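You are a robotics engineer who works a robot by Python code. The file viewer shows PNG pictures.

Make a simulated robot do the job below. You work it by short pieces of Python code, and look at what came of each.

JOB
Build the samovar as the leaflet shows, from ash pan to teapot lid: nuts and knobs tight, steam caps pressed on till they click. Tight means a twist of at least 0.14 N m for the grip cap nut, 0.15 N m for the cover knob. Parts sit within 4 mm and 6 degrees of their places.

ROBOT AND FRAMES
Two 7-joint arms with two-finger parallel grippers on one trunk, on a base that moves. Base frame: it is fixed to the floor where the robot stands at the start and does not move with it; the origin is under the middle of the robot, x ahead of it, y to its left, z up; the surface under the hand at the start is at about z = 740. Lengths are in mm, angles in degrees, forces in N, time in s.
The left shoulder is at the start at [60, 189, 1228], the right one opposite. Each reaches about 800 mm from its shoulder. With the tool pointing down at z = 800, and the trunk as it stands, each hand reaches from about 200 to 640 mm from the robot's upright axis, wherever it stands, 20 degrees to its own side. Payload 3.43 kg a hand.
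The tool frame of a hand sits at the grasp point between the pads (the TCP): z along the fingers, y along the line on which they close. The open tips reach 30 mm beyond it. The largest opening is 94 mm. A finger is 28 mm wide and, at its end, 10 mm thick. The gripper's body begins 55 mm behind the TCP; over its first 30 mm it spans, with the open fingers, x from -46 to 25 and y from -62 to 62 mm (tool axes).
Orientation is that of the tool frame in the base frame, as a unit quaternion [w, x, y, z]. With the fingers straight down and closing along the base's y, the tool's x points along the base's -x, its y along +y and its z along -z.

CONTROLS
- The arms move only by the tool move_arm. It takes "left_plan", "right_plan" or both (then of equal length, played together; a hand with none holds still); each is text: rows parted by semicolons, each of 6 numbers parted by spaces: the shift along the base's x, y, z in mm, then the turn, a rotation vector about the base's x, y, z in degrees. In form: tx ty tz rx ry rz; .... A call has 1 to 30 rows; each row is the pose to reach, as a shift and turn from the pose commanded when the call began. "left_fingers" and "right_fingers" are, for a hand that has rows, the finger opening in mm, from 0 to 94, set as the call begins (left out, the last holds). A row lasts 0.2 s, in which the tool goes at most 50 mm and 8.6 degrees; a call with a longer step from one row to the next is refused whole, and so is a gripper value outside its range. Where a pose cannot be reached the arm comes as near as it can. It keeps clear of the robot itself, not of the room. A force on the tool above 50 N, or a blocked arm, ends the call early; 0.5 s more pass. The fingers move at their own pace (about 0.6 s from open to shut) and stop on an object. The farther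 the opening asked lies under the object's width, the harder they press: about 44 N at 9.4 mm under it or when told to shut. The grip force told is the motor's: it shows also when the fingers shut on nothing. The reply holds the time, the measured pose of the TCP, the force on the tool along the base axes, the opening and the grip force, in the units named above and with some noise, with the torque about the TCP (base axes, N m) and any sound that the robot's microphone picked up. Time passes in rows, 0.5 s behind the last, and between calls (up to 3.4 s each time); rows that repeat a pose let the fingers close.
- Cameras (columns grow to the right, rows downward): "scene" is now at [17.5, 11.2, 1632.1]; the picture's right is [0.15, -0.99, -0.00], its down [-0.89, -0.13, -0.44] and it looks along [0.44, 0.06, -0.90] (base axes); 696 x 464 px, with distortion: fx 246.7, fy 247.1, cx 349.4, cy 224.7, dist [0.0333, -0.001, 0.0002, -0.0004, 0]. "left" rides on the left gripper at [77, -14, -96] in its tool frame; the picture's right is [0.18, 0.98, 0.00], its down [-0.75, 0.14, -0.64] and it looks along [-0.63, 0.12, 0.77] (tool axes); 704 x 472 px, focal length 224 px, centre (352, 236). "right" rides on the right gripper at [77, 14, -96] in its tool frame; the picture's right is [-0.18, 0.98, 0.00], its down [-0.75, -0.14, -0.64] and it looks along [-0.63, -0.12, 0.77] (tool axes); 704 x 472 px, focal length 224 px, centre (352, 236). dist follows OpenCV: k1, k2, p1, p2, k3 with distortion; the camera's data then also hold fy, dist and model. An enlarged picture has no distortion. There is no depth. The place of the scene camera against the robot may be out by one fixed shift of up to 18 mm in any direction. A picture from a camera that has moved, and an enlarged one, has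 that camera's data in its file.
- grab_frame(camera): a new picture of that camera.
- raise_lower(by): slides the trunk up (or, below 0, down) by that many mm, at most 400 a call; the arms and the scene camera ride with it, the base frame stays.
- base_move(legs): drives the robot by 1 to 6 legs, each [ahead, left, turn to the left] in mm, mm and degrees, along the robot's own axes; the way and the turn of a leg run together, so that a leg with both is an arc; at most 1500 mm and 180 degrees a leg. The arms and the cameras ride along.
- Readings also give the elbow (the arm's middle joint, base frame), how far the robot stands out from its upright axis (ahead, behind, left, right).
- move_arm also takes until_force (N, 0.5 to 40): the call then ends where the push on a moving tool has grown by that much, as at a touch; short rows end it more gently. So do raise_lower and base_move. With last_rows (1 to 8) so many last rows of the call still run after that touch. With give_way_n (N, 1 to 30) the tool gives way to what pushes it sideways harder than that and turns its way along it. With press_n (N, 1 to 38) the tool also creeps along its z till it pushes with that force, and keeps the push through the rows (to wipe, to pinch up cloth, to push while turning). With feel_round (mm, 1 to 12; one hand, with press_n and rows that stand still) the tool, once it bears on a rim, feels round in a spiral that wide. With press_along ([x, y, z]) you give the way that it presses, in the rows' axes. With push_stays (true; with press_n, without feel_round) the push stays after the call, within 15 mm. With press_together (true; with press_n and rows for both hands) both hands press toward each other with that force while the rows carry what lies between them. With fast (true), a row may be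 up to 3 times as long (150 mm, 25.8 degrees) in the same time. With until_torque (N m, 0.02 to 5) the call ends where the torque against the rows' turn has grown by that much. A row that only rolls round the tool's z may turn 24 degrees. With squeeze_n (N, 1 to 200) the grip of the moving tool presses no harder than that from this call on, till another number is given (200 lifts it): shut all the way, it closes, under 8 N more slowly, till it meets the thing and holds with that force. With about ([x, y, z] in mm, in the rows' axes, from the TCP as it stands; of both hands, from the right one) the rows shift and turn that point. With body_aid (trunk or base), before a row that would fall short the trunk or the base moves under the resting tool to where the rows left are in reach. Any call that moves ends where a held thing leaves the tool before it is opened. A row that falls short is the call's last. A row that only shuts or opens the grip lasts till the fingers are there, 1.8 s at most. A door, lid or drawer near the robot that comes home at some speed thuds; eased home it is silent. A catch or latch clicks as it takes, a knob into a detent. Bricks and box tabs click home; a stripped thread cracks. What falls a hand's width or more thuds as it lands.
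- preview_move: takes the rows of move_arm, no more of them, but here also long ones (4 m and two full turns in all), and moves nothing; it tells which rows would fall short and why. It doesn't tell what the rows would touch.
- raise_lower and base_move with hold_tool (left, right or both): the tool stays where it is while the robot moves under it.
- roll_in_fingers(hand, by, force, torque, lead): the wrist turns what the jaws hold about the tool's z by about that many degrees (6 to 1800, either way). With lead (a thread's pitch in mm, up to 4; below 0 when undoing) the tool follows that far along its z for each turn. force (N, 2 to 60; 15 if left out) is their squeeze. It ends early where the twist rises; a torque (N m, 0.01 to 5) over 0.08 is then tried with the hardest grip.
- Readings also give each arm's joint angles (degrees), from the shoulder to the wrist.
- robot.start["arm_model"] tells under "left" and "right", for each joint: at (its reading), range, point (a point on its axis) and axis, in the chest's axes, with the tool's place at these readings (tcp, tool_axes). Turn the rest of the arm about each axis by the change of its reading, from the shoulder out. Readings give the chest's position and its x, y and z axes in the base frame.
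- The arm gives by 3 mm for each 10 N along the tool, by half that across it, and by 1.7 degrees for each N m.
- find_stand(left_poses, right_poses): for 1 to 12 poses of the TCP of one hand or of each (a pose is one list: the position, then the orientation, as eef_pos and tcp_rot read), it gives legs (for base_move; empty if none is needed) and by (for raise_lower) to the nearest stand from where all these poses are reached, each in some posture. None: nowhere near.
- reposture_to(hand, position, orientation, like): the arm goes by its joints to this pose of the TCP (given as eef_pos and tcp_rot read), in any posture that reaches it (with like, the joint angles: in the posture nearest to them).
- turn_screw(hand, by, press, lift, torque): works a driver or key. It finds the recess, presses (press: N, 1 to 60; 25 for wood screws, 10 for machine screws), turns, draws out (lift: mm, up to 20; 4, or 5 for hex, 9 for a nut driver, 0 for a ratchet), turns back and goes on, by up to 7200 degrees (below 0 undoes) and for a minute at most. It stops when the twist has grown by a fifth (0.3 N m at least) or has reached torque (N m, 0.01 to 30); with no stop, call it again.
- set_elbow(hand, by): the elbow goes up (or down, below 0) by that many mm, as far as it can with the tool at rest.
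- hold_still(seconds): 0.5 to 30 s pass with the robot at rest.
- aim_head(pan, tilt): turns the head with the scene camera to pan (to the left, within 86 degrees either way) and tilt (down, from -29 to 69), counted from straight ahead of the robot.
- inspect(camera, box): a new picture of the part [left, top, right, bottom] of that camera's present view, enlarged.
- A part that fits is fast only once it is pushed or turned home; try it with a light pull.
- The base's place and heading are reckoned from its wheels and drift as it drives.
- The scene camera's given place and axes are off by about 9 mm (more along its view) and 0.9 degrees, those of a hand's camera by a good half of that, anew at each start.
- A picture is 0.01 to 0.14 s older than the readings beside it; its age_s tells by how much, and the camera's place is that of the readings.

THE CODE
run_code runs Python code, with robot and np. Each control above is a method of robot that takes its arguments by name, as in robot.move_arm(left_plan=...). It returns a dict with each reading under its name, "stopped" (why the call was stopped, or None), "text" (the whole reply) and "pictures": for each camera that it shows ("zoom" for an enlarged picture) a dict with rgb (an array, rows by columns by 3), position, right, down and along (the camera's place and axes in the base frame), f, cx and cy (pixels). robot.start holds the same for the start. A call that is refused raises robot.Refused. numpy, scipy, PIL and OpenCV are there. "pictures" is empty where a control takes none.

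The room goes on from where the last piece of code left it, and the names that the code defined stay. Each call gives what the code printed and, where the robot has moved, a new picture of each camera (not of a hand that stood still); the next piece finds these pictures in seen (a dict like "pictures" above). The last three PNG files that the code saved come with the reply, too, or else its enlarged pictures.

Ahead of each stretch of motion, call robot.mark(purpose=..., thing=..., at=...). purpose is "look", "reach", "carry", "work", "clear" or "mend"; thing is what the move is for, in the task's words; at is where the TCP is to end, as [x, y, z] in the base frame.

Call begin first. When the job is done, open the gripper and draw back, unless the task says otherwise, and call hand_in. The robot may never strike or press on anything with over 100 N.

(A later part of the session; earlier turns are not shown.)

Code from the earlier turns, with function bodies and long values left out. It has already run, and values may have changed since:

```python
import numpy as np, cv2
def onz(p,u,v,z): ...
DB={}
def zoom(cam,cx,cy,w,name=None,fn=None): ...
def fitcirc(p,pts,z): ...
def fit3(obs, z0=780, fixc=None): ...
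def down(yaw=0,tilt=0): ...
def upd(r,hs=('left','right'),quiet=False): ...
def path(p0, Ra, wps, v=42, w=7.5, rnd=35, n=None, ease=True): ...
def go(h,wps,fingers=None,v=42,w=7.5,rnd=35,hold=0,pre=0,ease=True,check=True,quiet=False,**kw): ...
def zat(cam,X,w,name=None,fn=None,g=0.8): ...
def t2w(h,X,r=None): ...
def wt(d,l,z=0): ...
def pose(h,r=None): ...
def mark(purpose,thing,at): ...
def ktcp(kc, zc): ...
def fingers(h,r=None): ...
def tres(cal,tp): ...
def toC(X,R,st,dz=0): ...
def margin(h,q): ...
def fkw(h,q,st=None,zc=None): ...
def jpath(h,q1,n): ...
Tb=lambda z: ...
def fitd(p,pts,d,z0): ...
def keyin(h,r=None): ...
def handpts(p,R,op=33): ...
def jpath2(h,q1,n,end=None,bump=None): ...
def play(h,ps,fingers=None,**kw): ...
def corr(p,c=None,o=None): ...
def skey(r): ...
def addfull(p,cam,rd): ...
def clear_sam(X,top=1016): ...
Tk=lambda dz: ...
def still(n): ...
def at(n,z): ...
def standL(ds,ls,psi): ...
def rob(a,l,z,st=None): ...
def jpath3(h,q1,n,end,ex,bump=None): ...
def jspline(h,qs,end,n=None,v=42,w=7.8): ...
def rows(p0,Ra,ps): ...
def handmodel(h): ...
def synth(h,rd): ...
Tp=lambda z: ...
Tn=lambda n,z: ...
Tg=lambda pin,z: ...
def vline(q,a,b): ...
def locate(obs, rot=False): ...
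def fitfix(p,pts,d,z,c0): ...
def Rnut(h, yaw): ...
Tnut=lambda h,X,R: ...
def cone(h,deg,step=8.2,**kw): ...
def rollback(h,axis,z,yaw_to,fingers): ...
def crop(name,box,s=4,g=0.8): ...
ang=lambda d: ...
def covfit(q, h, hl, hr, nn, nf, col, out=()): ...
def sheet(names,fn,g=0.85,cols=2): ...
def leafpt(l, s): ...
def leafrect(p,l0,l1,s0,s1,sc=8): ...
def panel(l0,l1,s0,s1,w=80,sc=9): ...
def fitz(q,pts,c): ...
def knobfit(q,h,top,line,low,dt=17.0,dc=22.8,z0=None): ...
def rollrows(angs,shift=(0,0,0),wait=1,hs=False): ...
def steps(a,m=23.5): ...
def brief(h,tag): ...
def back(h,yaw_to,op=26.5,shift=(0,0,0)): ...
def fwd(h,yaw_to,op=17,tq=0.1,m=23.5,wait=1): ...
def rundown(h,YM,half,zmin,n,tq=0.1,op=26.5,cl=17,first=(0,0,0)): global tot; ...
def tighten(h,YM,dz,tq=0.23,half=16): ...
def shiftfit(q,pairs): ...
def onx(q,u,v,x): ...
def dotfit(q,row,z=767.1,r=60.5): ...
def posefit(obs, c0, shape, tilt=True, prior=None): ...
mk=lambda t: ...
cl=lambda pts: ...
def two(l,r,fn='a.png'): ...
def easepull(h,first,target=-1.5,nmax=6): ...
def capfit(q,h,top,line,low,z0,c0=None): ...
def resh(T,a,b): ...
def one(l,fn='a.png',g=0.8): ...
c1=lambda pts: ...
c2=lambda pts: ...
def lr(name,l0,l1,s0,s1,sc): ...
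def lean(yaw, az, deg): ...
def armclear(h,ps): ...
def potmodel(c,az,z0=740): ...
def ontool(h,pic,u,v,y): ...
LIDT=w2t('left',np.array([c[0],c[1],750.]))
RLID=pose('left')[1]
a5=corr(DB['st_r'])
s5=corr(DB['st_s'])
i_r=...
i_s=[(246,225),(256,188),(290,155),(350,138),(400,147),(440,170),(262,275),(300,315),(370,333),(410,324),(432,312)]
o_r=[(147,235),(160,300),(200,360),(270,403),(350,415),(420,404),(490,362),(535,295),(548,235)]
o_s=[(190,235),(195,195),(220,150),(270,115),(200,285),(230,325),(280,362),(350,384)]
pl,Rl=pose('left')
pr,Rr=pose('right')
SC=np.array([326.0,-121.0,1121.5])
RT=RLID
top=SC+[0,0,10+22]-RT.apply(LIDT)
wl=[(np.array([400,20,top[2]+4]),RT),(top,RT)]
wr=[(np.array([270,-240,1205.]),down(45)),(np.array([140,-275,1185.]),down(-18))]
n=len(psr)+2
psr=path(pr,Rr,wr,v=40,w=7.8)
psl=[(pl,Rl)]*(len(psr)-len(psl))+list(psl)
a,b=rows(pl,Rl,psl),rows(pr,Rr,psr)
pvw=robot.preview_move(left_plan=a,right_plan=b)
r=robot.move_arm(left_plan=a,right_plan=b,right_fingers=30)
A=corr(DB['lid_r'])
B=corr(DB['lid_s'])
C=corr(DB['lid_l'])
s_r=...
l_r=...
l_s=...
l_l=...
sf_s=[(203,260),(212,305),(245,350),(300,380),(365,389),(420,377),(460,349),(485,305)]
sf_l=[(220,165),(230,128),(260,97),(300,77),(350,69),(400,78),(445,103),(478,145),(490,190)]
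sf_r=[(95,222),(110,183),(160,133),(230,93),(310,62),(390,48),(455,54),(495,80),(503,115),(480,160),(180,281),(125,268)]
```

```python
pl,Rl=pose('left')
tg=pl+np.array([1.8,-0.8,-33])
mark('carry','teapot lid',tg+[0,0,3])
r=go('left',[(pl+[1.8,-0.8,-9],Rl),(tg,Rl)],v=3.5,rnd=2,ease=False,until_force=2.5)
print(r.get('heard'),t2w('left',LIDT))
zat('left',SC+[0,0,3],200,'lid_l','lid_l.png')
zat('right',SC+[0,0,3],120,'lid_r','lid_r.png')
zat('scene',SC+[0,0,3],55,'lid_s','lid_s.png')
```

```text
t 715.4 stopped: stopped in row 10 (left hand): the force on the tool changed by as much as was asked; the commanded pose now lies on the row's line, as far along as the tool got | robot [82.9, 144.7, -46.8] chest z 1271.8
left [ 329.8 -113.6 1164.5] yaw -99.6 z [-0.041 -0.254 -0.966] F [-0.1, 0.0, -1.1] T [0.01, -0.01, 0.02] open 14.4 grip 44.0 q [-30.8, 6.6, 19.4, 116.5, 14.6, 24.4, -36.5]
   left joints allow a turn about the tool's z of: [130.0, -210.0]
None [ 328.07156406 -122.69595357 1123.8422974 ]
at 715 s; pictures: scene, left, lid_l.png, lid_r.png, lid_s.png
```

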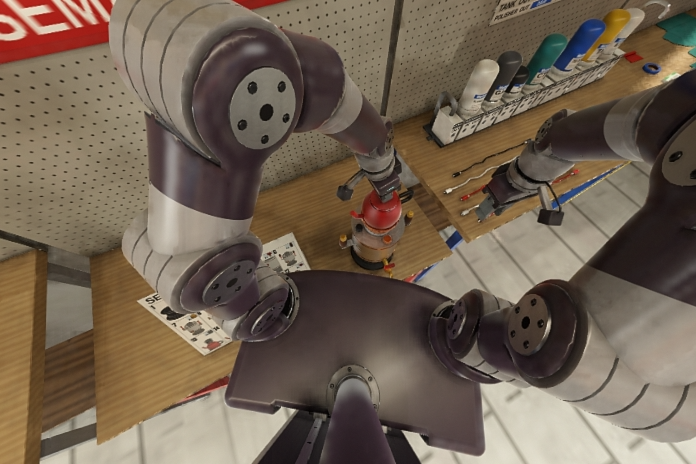

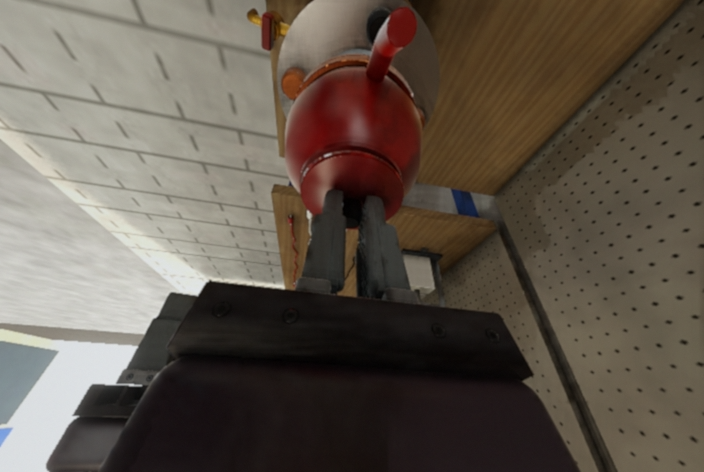

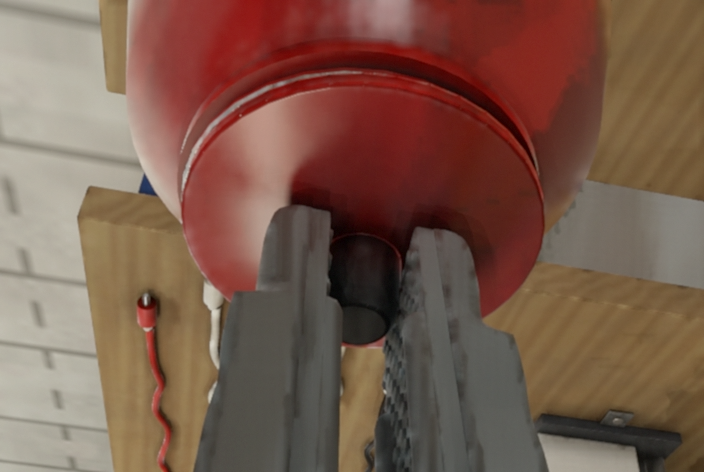

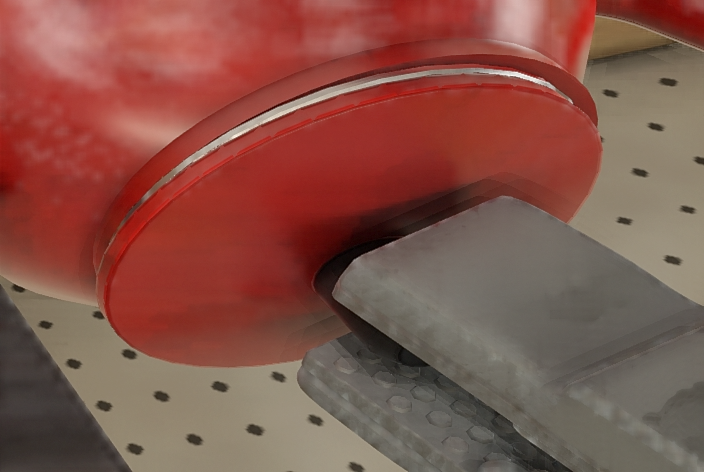

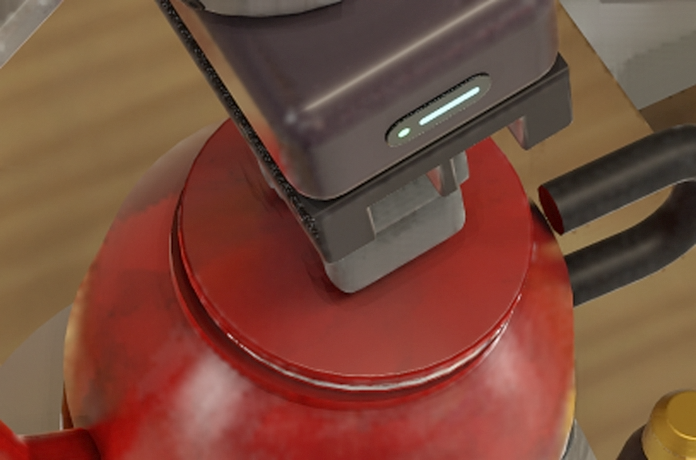

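```python
A=corr(DB['lid_r']); B=corr(DB['lid_s']); C=corr(DB['lid_l'])
l_r=[(105,300),(118,260),(165,200),(240,148),(330,110),(430,88),(510,87),(570,105),(601,145),(590,185),(570,220),(300,360),(220,367),(150,356),(118,335)]
l_s=[(182,220),(190,175),(212,138),(228,120),(492,139),(518,175),(531,230),(520,290),(480,343),(420,369),(360,375),(290,360),(230,320),(195,272)]
l_l=[(182,215),(193,170),(235,122),(295,94),(365,86),(430,98),(490,128),(530,175),(544,225),(530,275),(485,316),(226,298),(196,262)]
p_r=[(94,268),(108,225),(160,166),(235,115),(320,80),(410,58),(490,54),(555,68),(590,95),(598,122)]
p_s=[(168,245),(176,290),(205,335),(250,373),(310,398),(370,402),(430,390),(480,360)]
p_l=[(180,160),(200,118),(245,82),(305,58),(365,52),(430,64),(490,97),(525,135),(538,170)]
print('lid',fit3([(A,l_r),(B,l_s),(C,l_l)],1124))
print('pot',fit3([(A,p_r),(B,p_s),(C,p_l)],1119))
for nm,pic,l,s in (('r',A,l_r,p_r),('s',B,l_s,p_s),('l',C,l_l,p_l)):
    a1=fitfix(pic,l,71.7,1124.2,[326,-121]); a2_=fitfix(pic,s,73,1119.2,[326,-121]); print(nm,a1[0],a2_[0],'diff',a1[0]-a2_[0],np.abs(a1[1]).max(),np.abs(a2_[1]).max())
```

```text
lid (array([ 327.2, -123.1, 1123.8,   71.7]), 1.46)
pot (array([ 326.6, -121. , 1118.8,   74.2]), 1.19)
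r [ 326.4 -122.7] [ 325.3 -121. ] diff [ 1.1 -1.7] 0.8 0.8
s [ 326.4 -123.5] [ 325.3 -120.3] diff [ 1.1 -3.2] 0.5 0.3
l [ 328.4 -122.7] [ 327.5 -120.5] diff [ 0.9 -2.2] 0.5 0.4
at 715 s; pictures: none, as the robot has not moved
```

```python
pl,Rl=pose('left')
sh=np.array([-0.5,1.2,0])
mark('work','teapot lid',pl+sh)
r=play('left',[(pl+sh,Rl),(pl+sh+[0,0,-0.8],Rl),(pl+sh+[0,0,-1.6],Rl),(pl+sh+[0,0,-2.4],Rl)],until_force=4)
print(r.get('heard'),t2w('left',LIDT))
zat('left',SC+[0,0,3],200,'lid_l','lid_l.png')
zat('right',SC+[0,0,3],120,'lid_r','lid_r.png')
zat('scene',SC+[0,0,3],55,'lid_s','lid_s.png')
```

```text
t 716.5 stopped: None | robot [82.9, 144.7, -46.8] chest z 1272.0
left [ 328.3 -112.3 1166.3] yaw -99.6 z [-0.043 -0.258 -0.965] F [0.2, -0.3, 3.3] T [0.0, 0.06, -0.04] open 14.4 grip 43.6 q [-30.8, 6.2, 19.6, 116.9, 15.1, 24.0, -36.8]
   left joints allow a turn about the tool's z of: [130.0, -210.0]
None [ 326.45888109 -121.6140464  1125.68306098]
at 716 s; pictures: scene, lid_l.png, lid_r.png, lid_s.png
```

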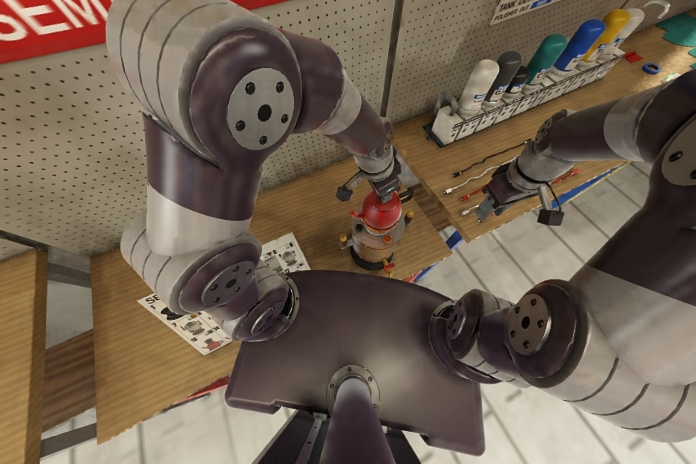

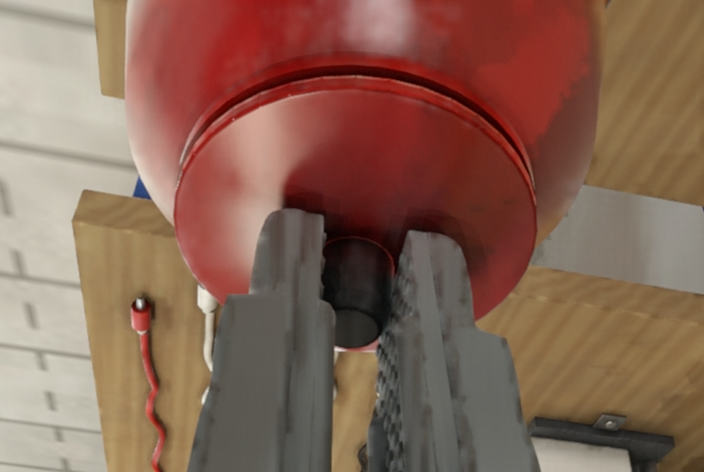

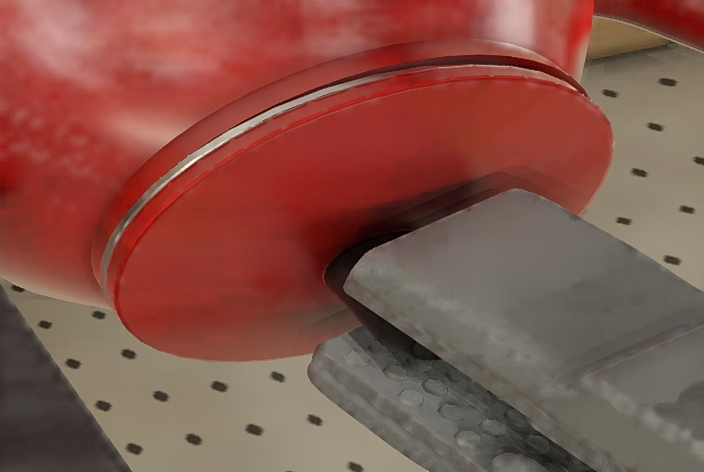

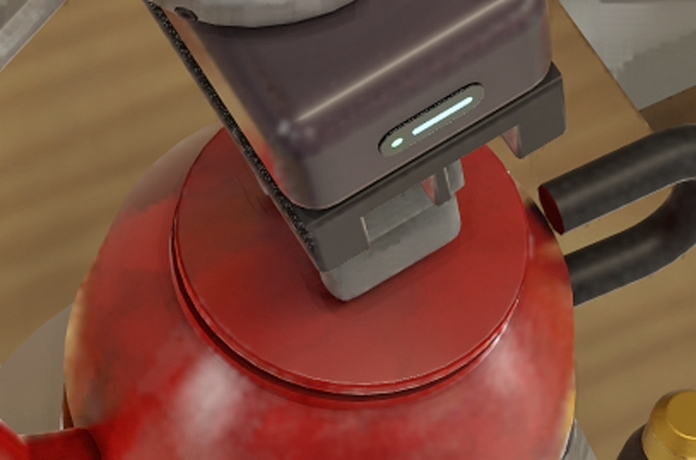

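```python
pl,Rl=pose('left')
z_=Rl.as_matrix()[:,2]
end=wt(440,150,1215)
mark('clear','teapot lid',end)
r=go('left',[(pl-45*z_,Rl),(np.array([350,-60,1222.]),Rl),(end,Rl)],fingers=40,pre=2,v=32,rnd=20)
print(r.get('heard'))
zat('left',[327,-121,950],220,'fin_l','fin_l.png')
zat('right',[327,-121,1040],300,'fin_r','fin_r.png')
zat('scene',[327,-121,980],150,'fin_s','fin_s.png')
```

```text
t 719.7 stopped: None | robot [82.9, 144.7, -46.8] chest z 1277.3
left [ 459.3   78.1 1213.8] yaw -99.6 z [-0.044 -0.257 -0.965] F [0.0, 0.0, -0.4] T [0.0, 0.01, 0.01] open 40.3 grip 0.0 q [17.0, -11.9, 19.6, 128.7, 22.4, 40.9, -88.2]
   left joints allow a turn about the tool's z of: [80.0, -260.0]
None
at 720 s; pictures: scene, left, fin_l.png, fin_r.png, fin_s.png
```

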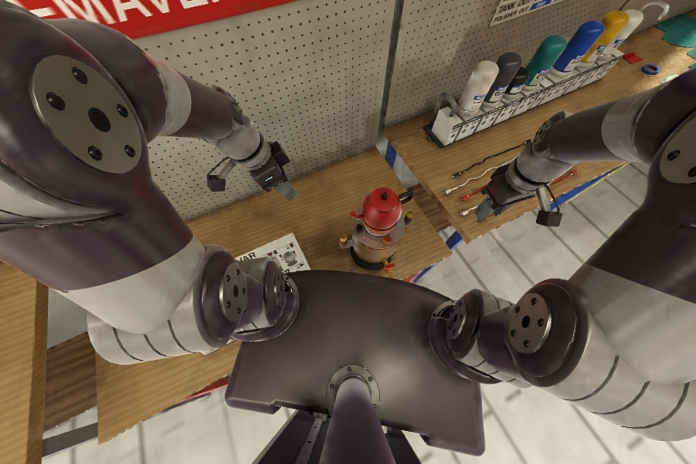

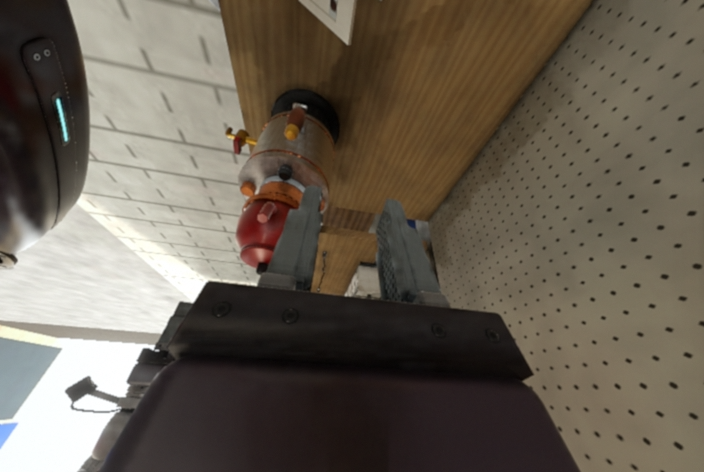

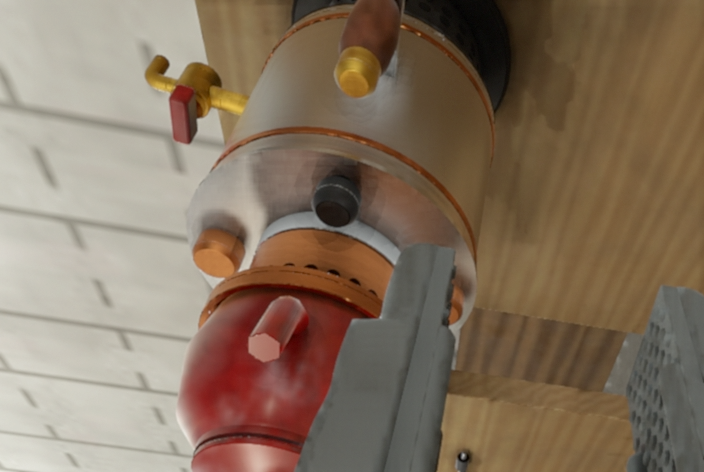

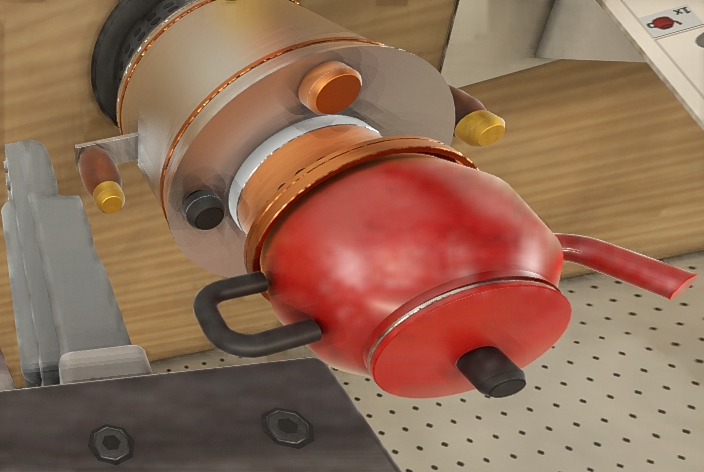

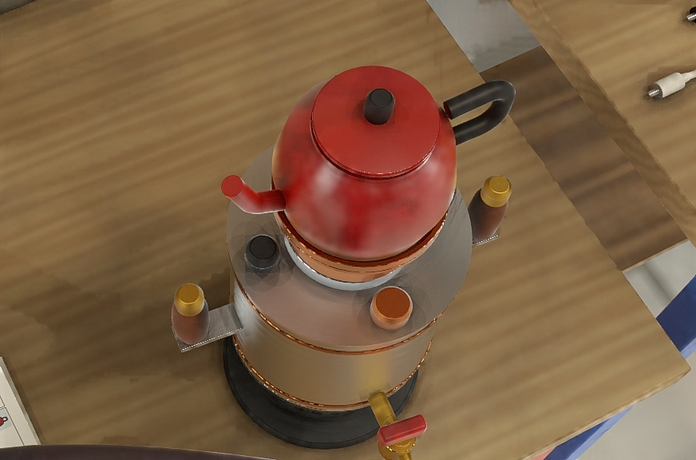

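```python
print([k for k in DB][:200])
zat('scene',[326,-121,1122],45,'fin_a','fin_a.png')
zat('right',[270,-112,860],200,'fin_b','fin_b.png')
zoom('scene',500,185,170,'fin_c','fin_c.png')
```

```text
['s_base', 's_pan', 's_grate', 'r_base', 'r_pan', 'r_grate', 's_cover', 'r_cover', 'r_caps', 's_foot', 's_far', 'l_far', 'l_corner', 'l_side', 'r1_pan', 'r1_grate', 'r1_cover', 'r1_fing', 'r2_pan', 'r3_base', 'r3_leaf', 'r3_body', 'r3_cover', 'r3_strainer', 's_body', 's_wall', 'r4_base', 'l1_key', 'l1_tap', 'l1_body', 'l1_cover', 'l1_crown', 'l1_full', 's_leg', 'r5_grate', 'r5_pot', 'r6_grate', 'r6_nut', 'r6_knob', 'r7_base', 'r8_base', 'r9_base', 'r10_lid', 'r10_pot', 'r10_cover', 'r11_body', 'r11_key', 'r11_cover', 's2_body', 's2_key', 'r11_key2', 'r12_body', 'l12_key', 'l_scrA', 'l_scrB', 'r_scrA', 'r_scrB', 'l12_fing', 'r12_key', 'r13_key', 'l13_key', 'r14_key', 'l14_key', 'r15_body', 'r16_body', 'l16_key', 's3_far', 's3_base', 'l17_base', 'l17_far', 'r17_key', 'l18_base', 's4_base', 'l19_base', 'r20_body', 's5_body', 'l20_tap', 'r20_tap', 's5_tap', 'r21_tap', 'l21_tap', 'l21_pin', 'l21_cover', 'r21_pin', 'l22_tap', 'l23_tap', 'r23_tap', 'l24_tap', 'r24_pin', 's6_rh', 's6_lh', 'l25_leaf', 'l25_body', 'r26_plug', 's7_nb', 's7_plug', 'r26_far', 'l26_far', 'r27_plug', 'r28_tubes', 'r28_end', 'r29_plug', 'r30_tubes', 'r31_nut', 'r32_nut', 'l33_far', 's8_body', 'r33_body', 'l34_grip', 'l35_grip', 'l36_pin', 's9_pin', 'l37_pin', 'l38_grip', 'l38_far', 'l38_key', 's10_pin', 'l39_grip', 'l40_pin', 's11_body', 'r40_body', 'r40_joint', 's11_joint', 'l40_joint', 'l41_grip', 'l42_grip', 'l43_pin', 'r43_pin', 'l44_pin', 'l45_grip', 'l46_pin', 'r47_pin', 'l47_nut', 'r48_pin', 'r49_pin', 'r50_pin', 'r51_nut', 'r52_nut', 'l53_nut', 'l54_nut', 'l55_pin', 'l56_pin', 'r56_pin', 's56_pin',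 'l57_pin', 'r57_pin', 'l58_pin', 'r58_pin', 'r59_pin', 'l59_pin', 'r60_pin', 'l60_pin', 'l60_cov', 'l60_pot', 's60_cov', 'l61_full', 'l61_cov', 's61_top', 'r61_top', 'l62_cov', 'l63_cov', 'l64_cov', 'r64_top', 's64_top', 'l64_in', 'l65_cov', 'r65_top', 's65_top', 'l65_hole', 'l65_in', 'l66_cov', 'r66_top', 's66_top', 'l66_hole', 'l66_holeR', 'l67_cov', 'r67_top', 's67_top', 'l68_cov', 'r68_top', 's68_top', 'r68_fing', 'l69_top', 'r69_top', 's69_top', 'l70_knob', 'l71_knob', 'l72_knob', 'l73_stud', 'r73_stud', 's73_stud', 'l74_stud', 'r74_stud', 's74_stud', 'l75_stud', 'r75_stud', 'r76_stud', 'r77_stud', 'l77_stud', 's77_stud']
at 720 s; pictures: fin_a.png, fin_b.png, fin_c.png
```

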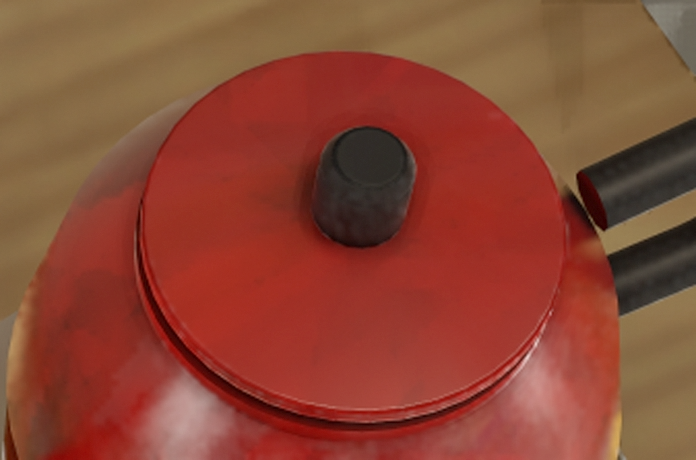

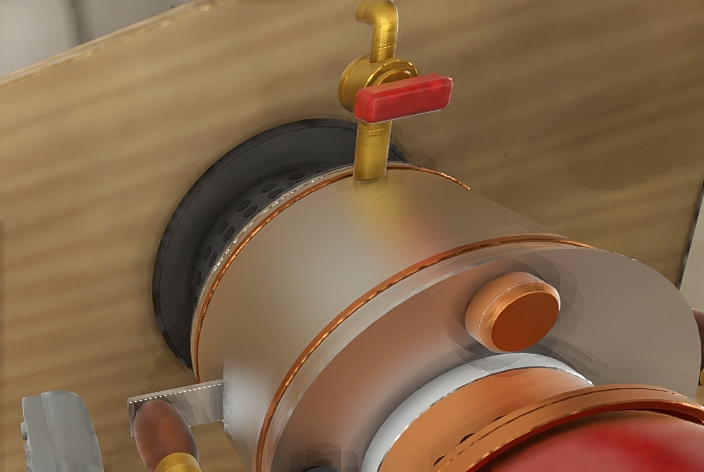

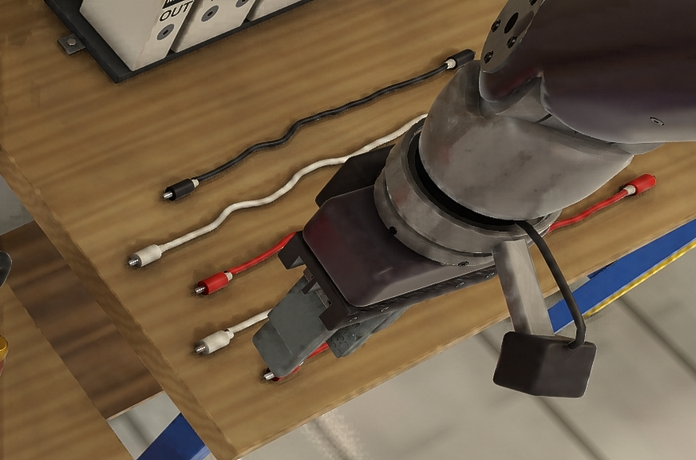

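```python
F=corr(DB['fin_a'])
l_s=[(142,200),(160,145),(205,93),(270,60),(340,51),(420,65),(490,103),(545,170),(565,250),(548,320),(500,378),(440,403),(370,410),(290,395),(215,350),(160,280)]
p_s=[(134,250),(147,310),(190,365),(260,415),(340,437),(410,434),(470,414),(515,380)]
print(fitfix(F,l_s,71.7,1124.2,[326,-121]),fitfix(F,p_s,73,1119.2,[326,-121]))
print([k for k in DB if 'leaf' in k.lower() or 'lf' in k.lower()])
import os; print([f for f in os.listdir('.') if 'leaf' in f.lower() or 'lf' in f.lower() or 'step' in f.lower()])
from PIL import Image
Image.fromarray(np.asarray(robot.start['pictures']['scene']['rgb']).astype('uint8')).save('start_scene.png')
```

```text
(array([ 325.3, -121.4]), array([ 0.6,  0.6,  0.5,  0.3, -0.2, -0.5, -0.7, -0.7, -0.2,  0.5,  1.2,
        0.5, -0.3, -0.7, -1.2, -0.7])) (array([ 324.3, -120.1]), array([ 0.3,  0.5, -0.5, -0.3, -0.1,  0.1,  0.3,  0.1]))
['r3_leaf', 'l25_leaf']
[]
at 720 s; pictures: start_scene.png
```

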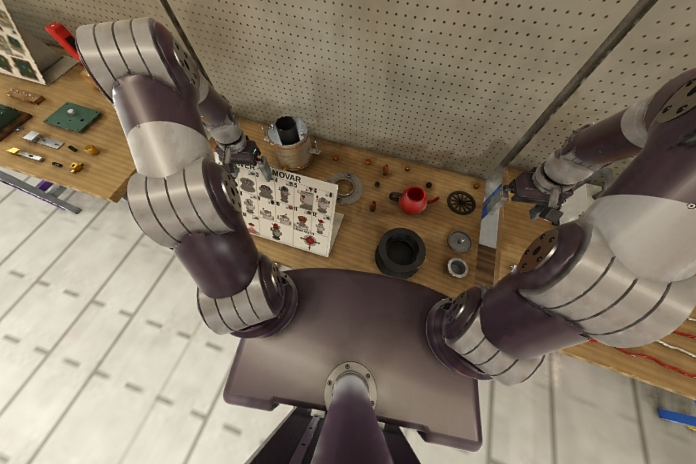

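```python
Image.fromarray(np.asarray(DB['r3_leaf']['rgb']).astype('uint8')).save('leaf_old.png')
zoom('right',645,90,130,'fin_leaf','fin_leaf.png')
```

```text
at 720 s; pictures: leaf_old.png, fin_leaf.png
```

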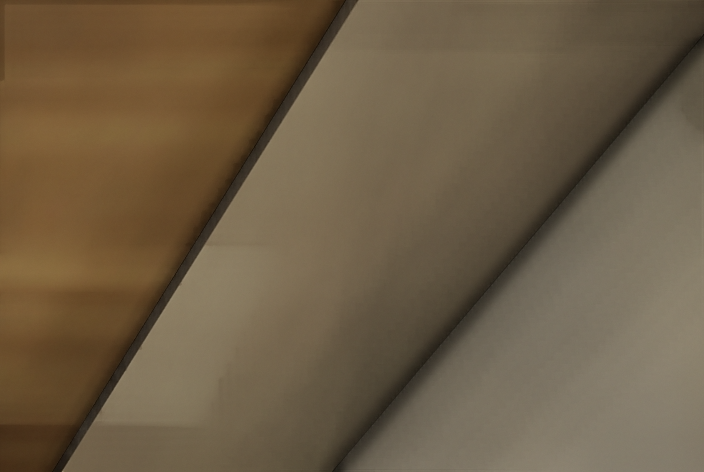

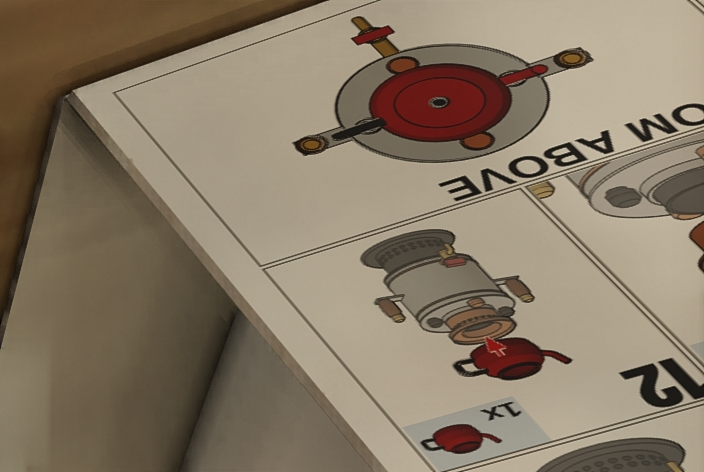

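```python
F=corr(DB['fin_s']); G=corr(DB['fin_r']); H=corr(DB['fin_l'])
def tri2(obs):
    A_=np.zeros((3,3)); b_=np.zeros(3)
    for p,u,v in obs:
        a=onz(p,u,v,1000.); b=onz(p,u,v,800.); d=(b-a)/np.linalg.norm(b-a); M=np.eye(3)-np.outer(d,d); A_+=M; b_+=M@a
    return np.linalg.solve(A_,b_)
sp=tri2([(F,232,186),(G,685,286),(H,264,347)])
kn=tri2([(F,381,98),(G,509,387)])
nl=tri2([(F,188,294),(G,485,134),(H,355,82)]); nr=tri2([(F,497,184),(G,112,204)])
print(sp,kn,nl,nr)
f=lambda v: np.degrees(np.arctan2(v[1],v[0]))-90
print('spout yaw',f(sp-kn),'grips yaw',f(nl-nr),'mid',(nl+nr)/2)
```

```text
[ 344.67201076  -33.95477774 1111.66194425] [ 324.87959544 -120.52764302 1146.48813831] [356.5240494   -8.57791099 967.44643613] [ 294.32619898 -231.0444555   970.21416989]
spout yaw -12.877726086396763 grips yaw -15.620085476053731 mid [ 325.42512419 -119.81118325  968.83030301]
at 720 s; pictures: none, as the robot has not moved
```

Request:
hand_in()

```text
Handed in.
```

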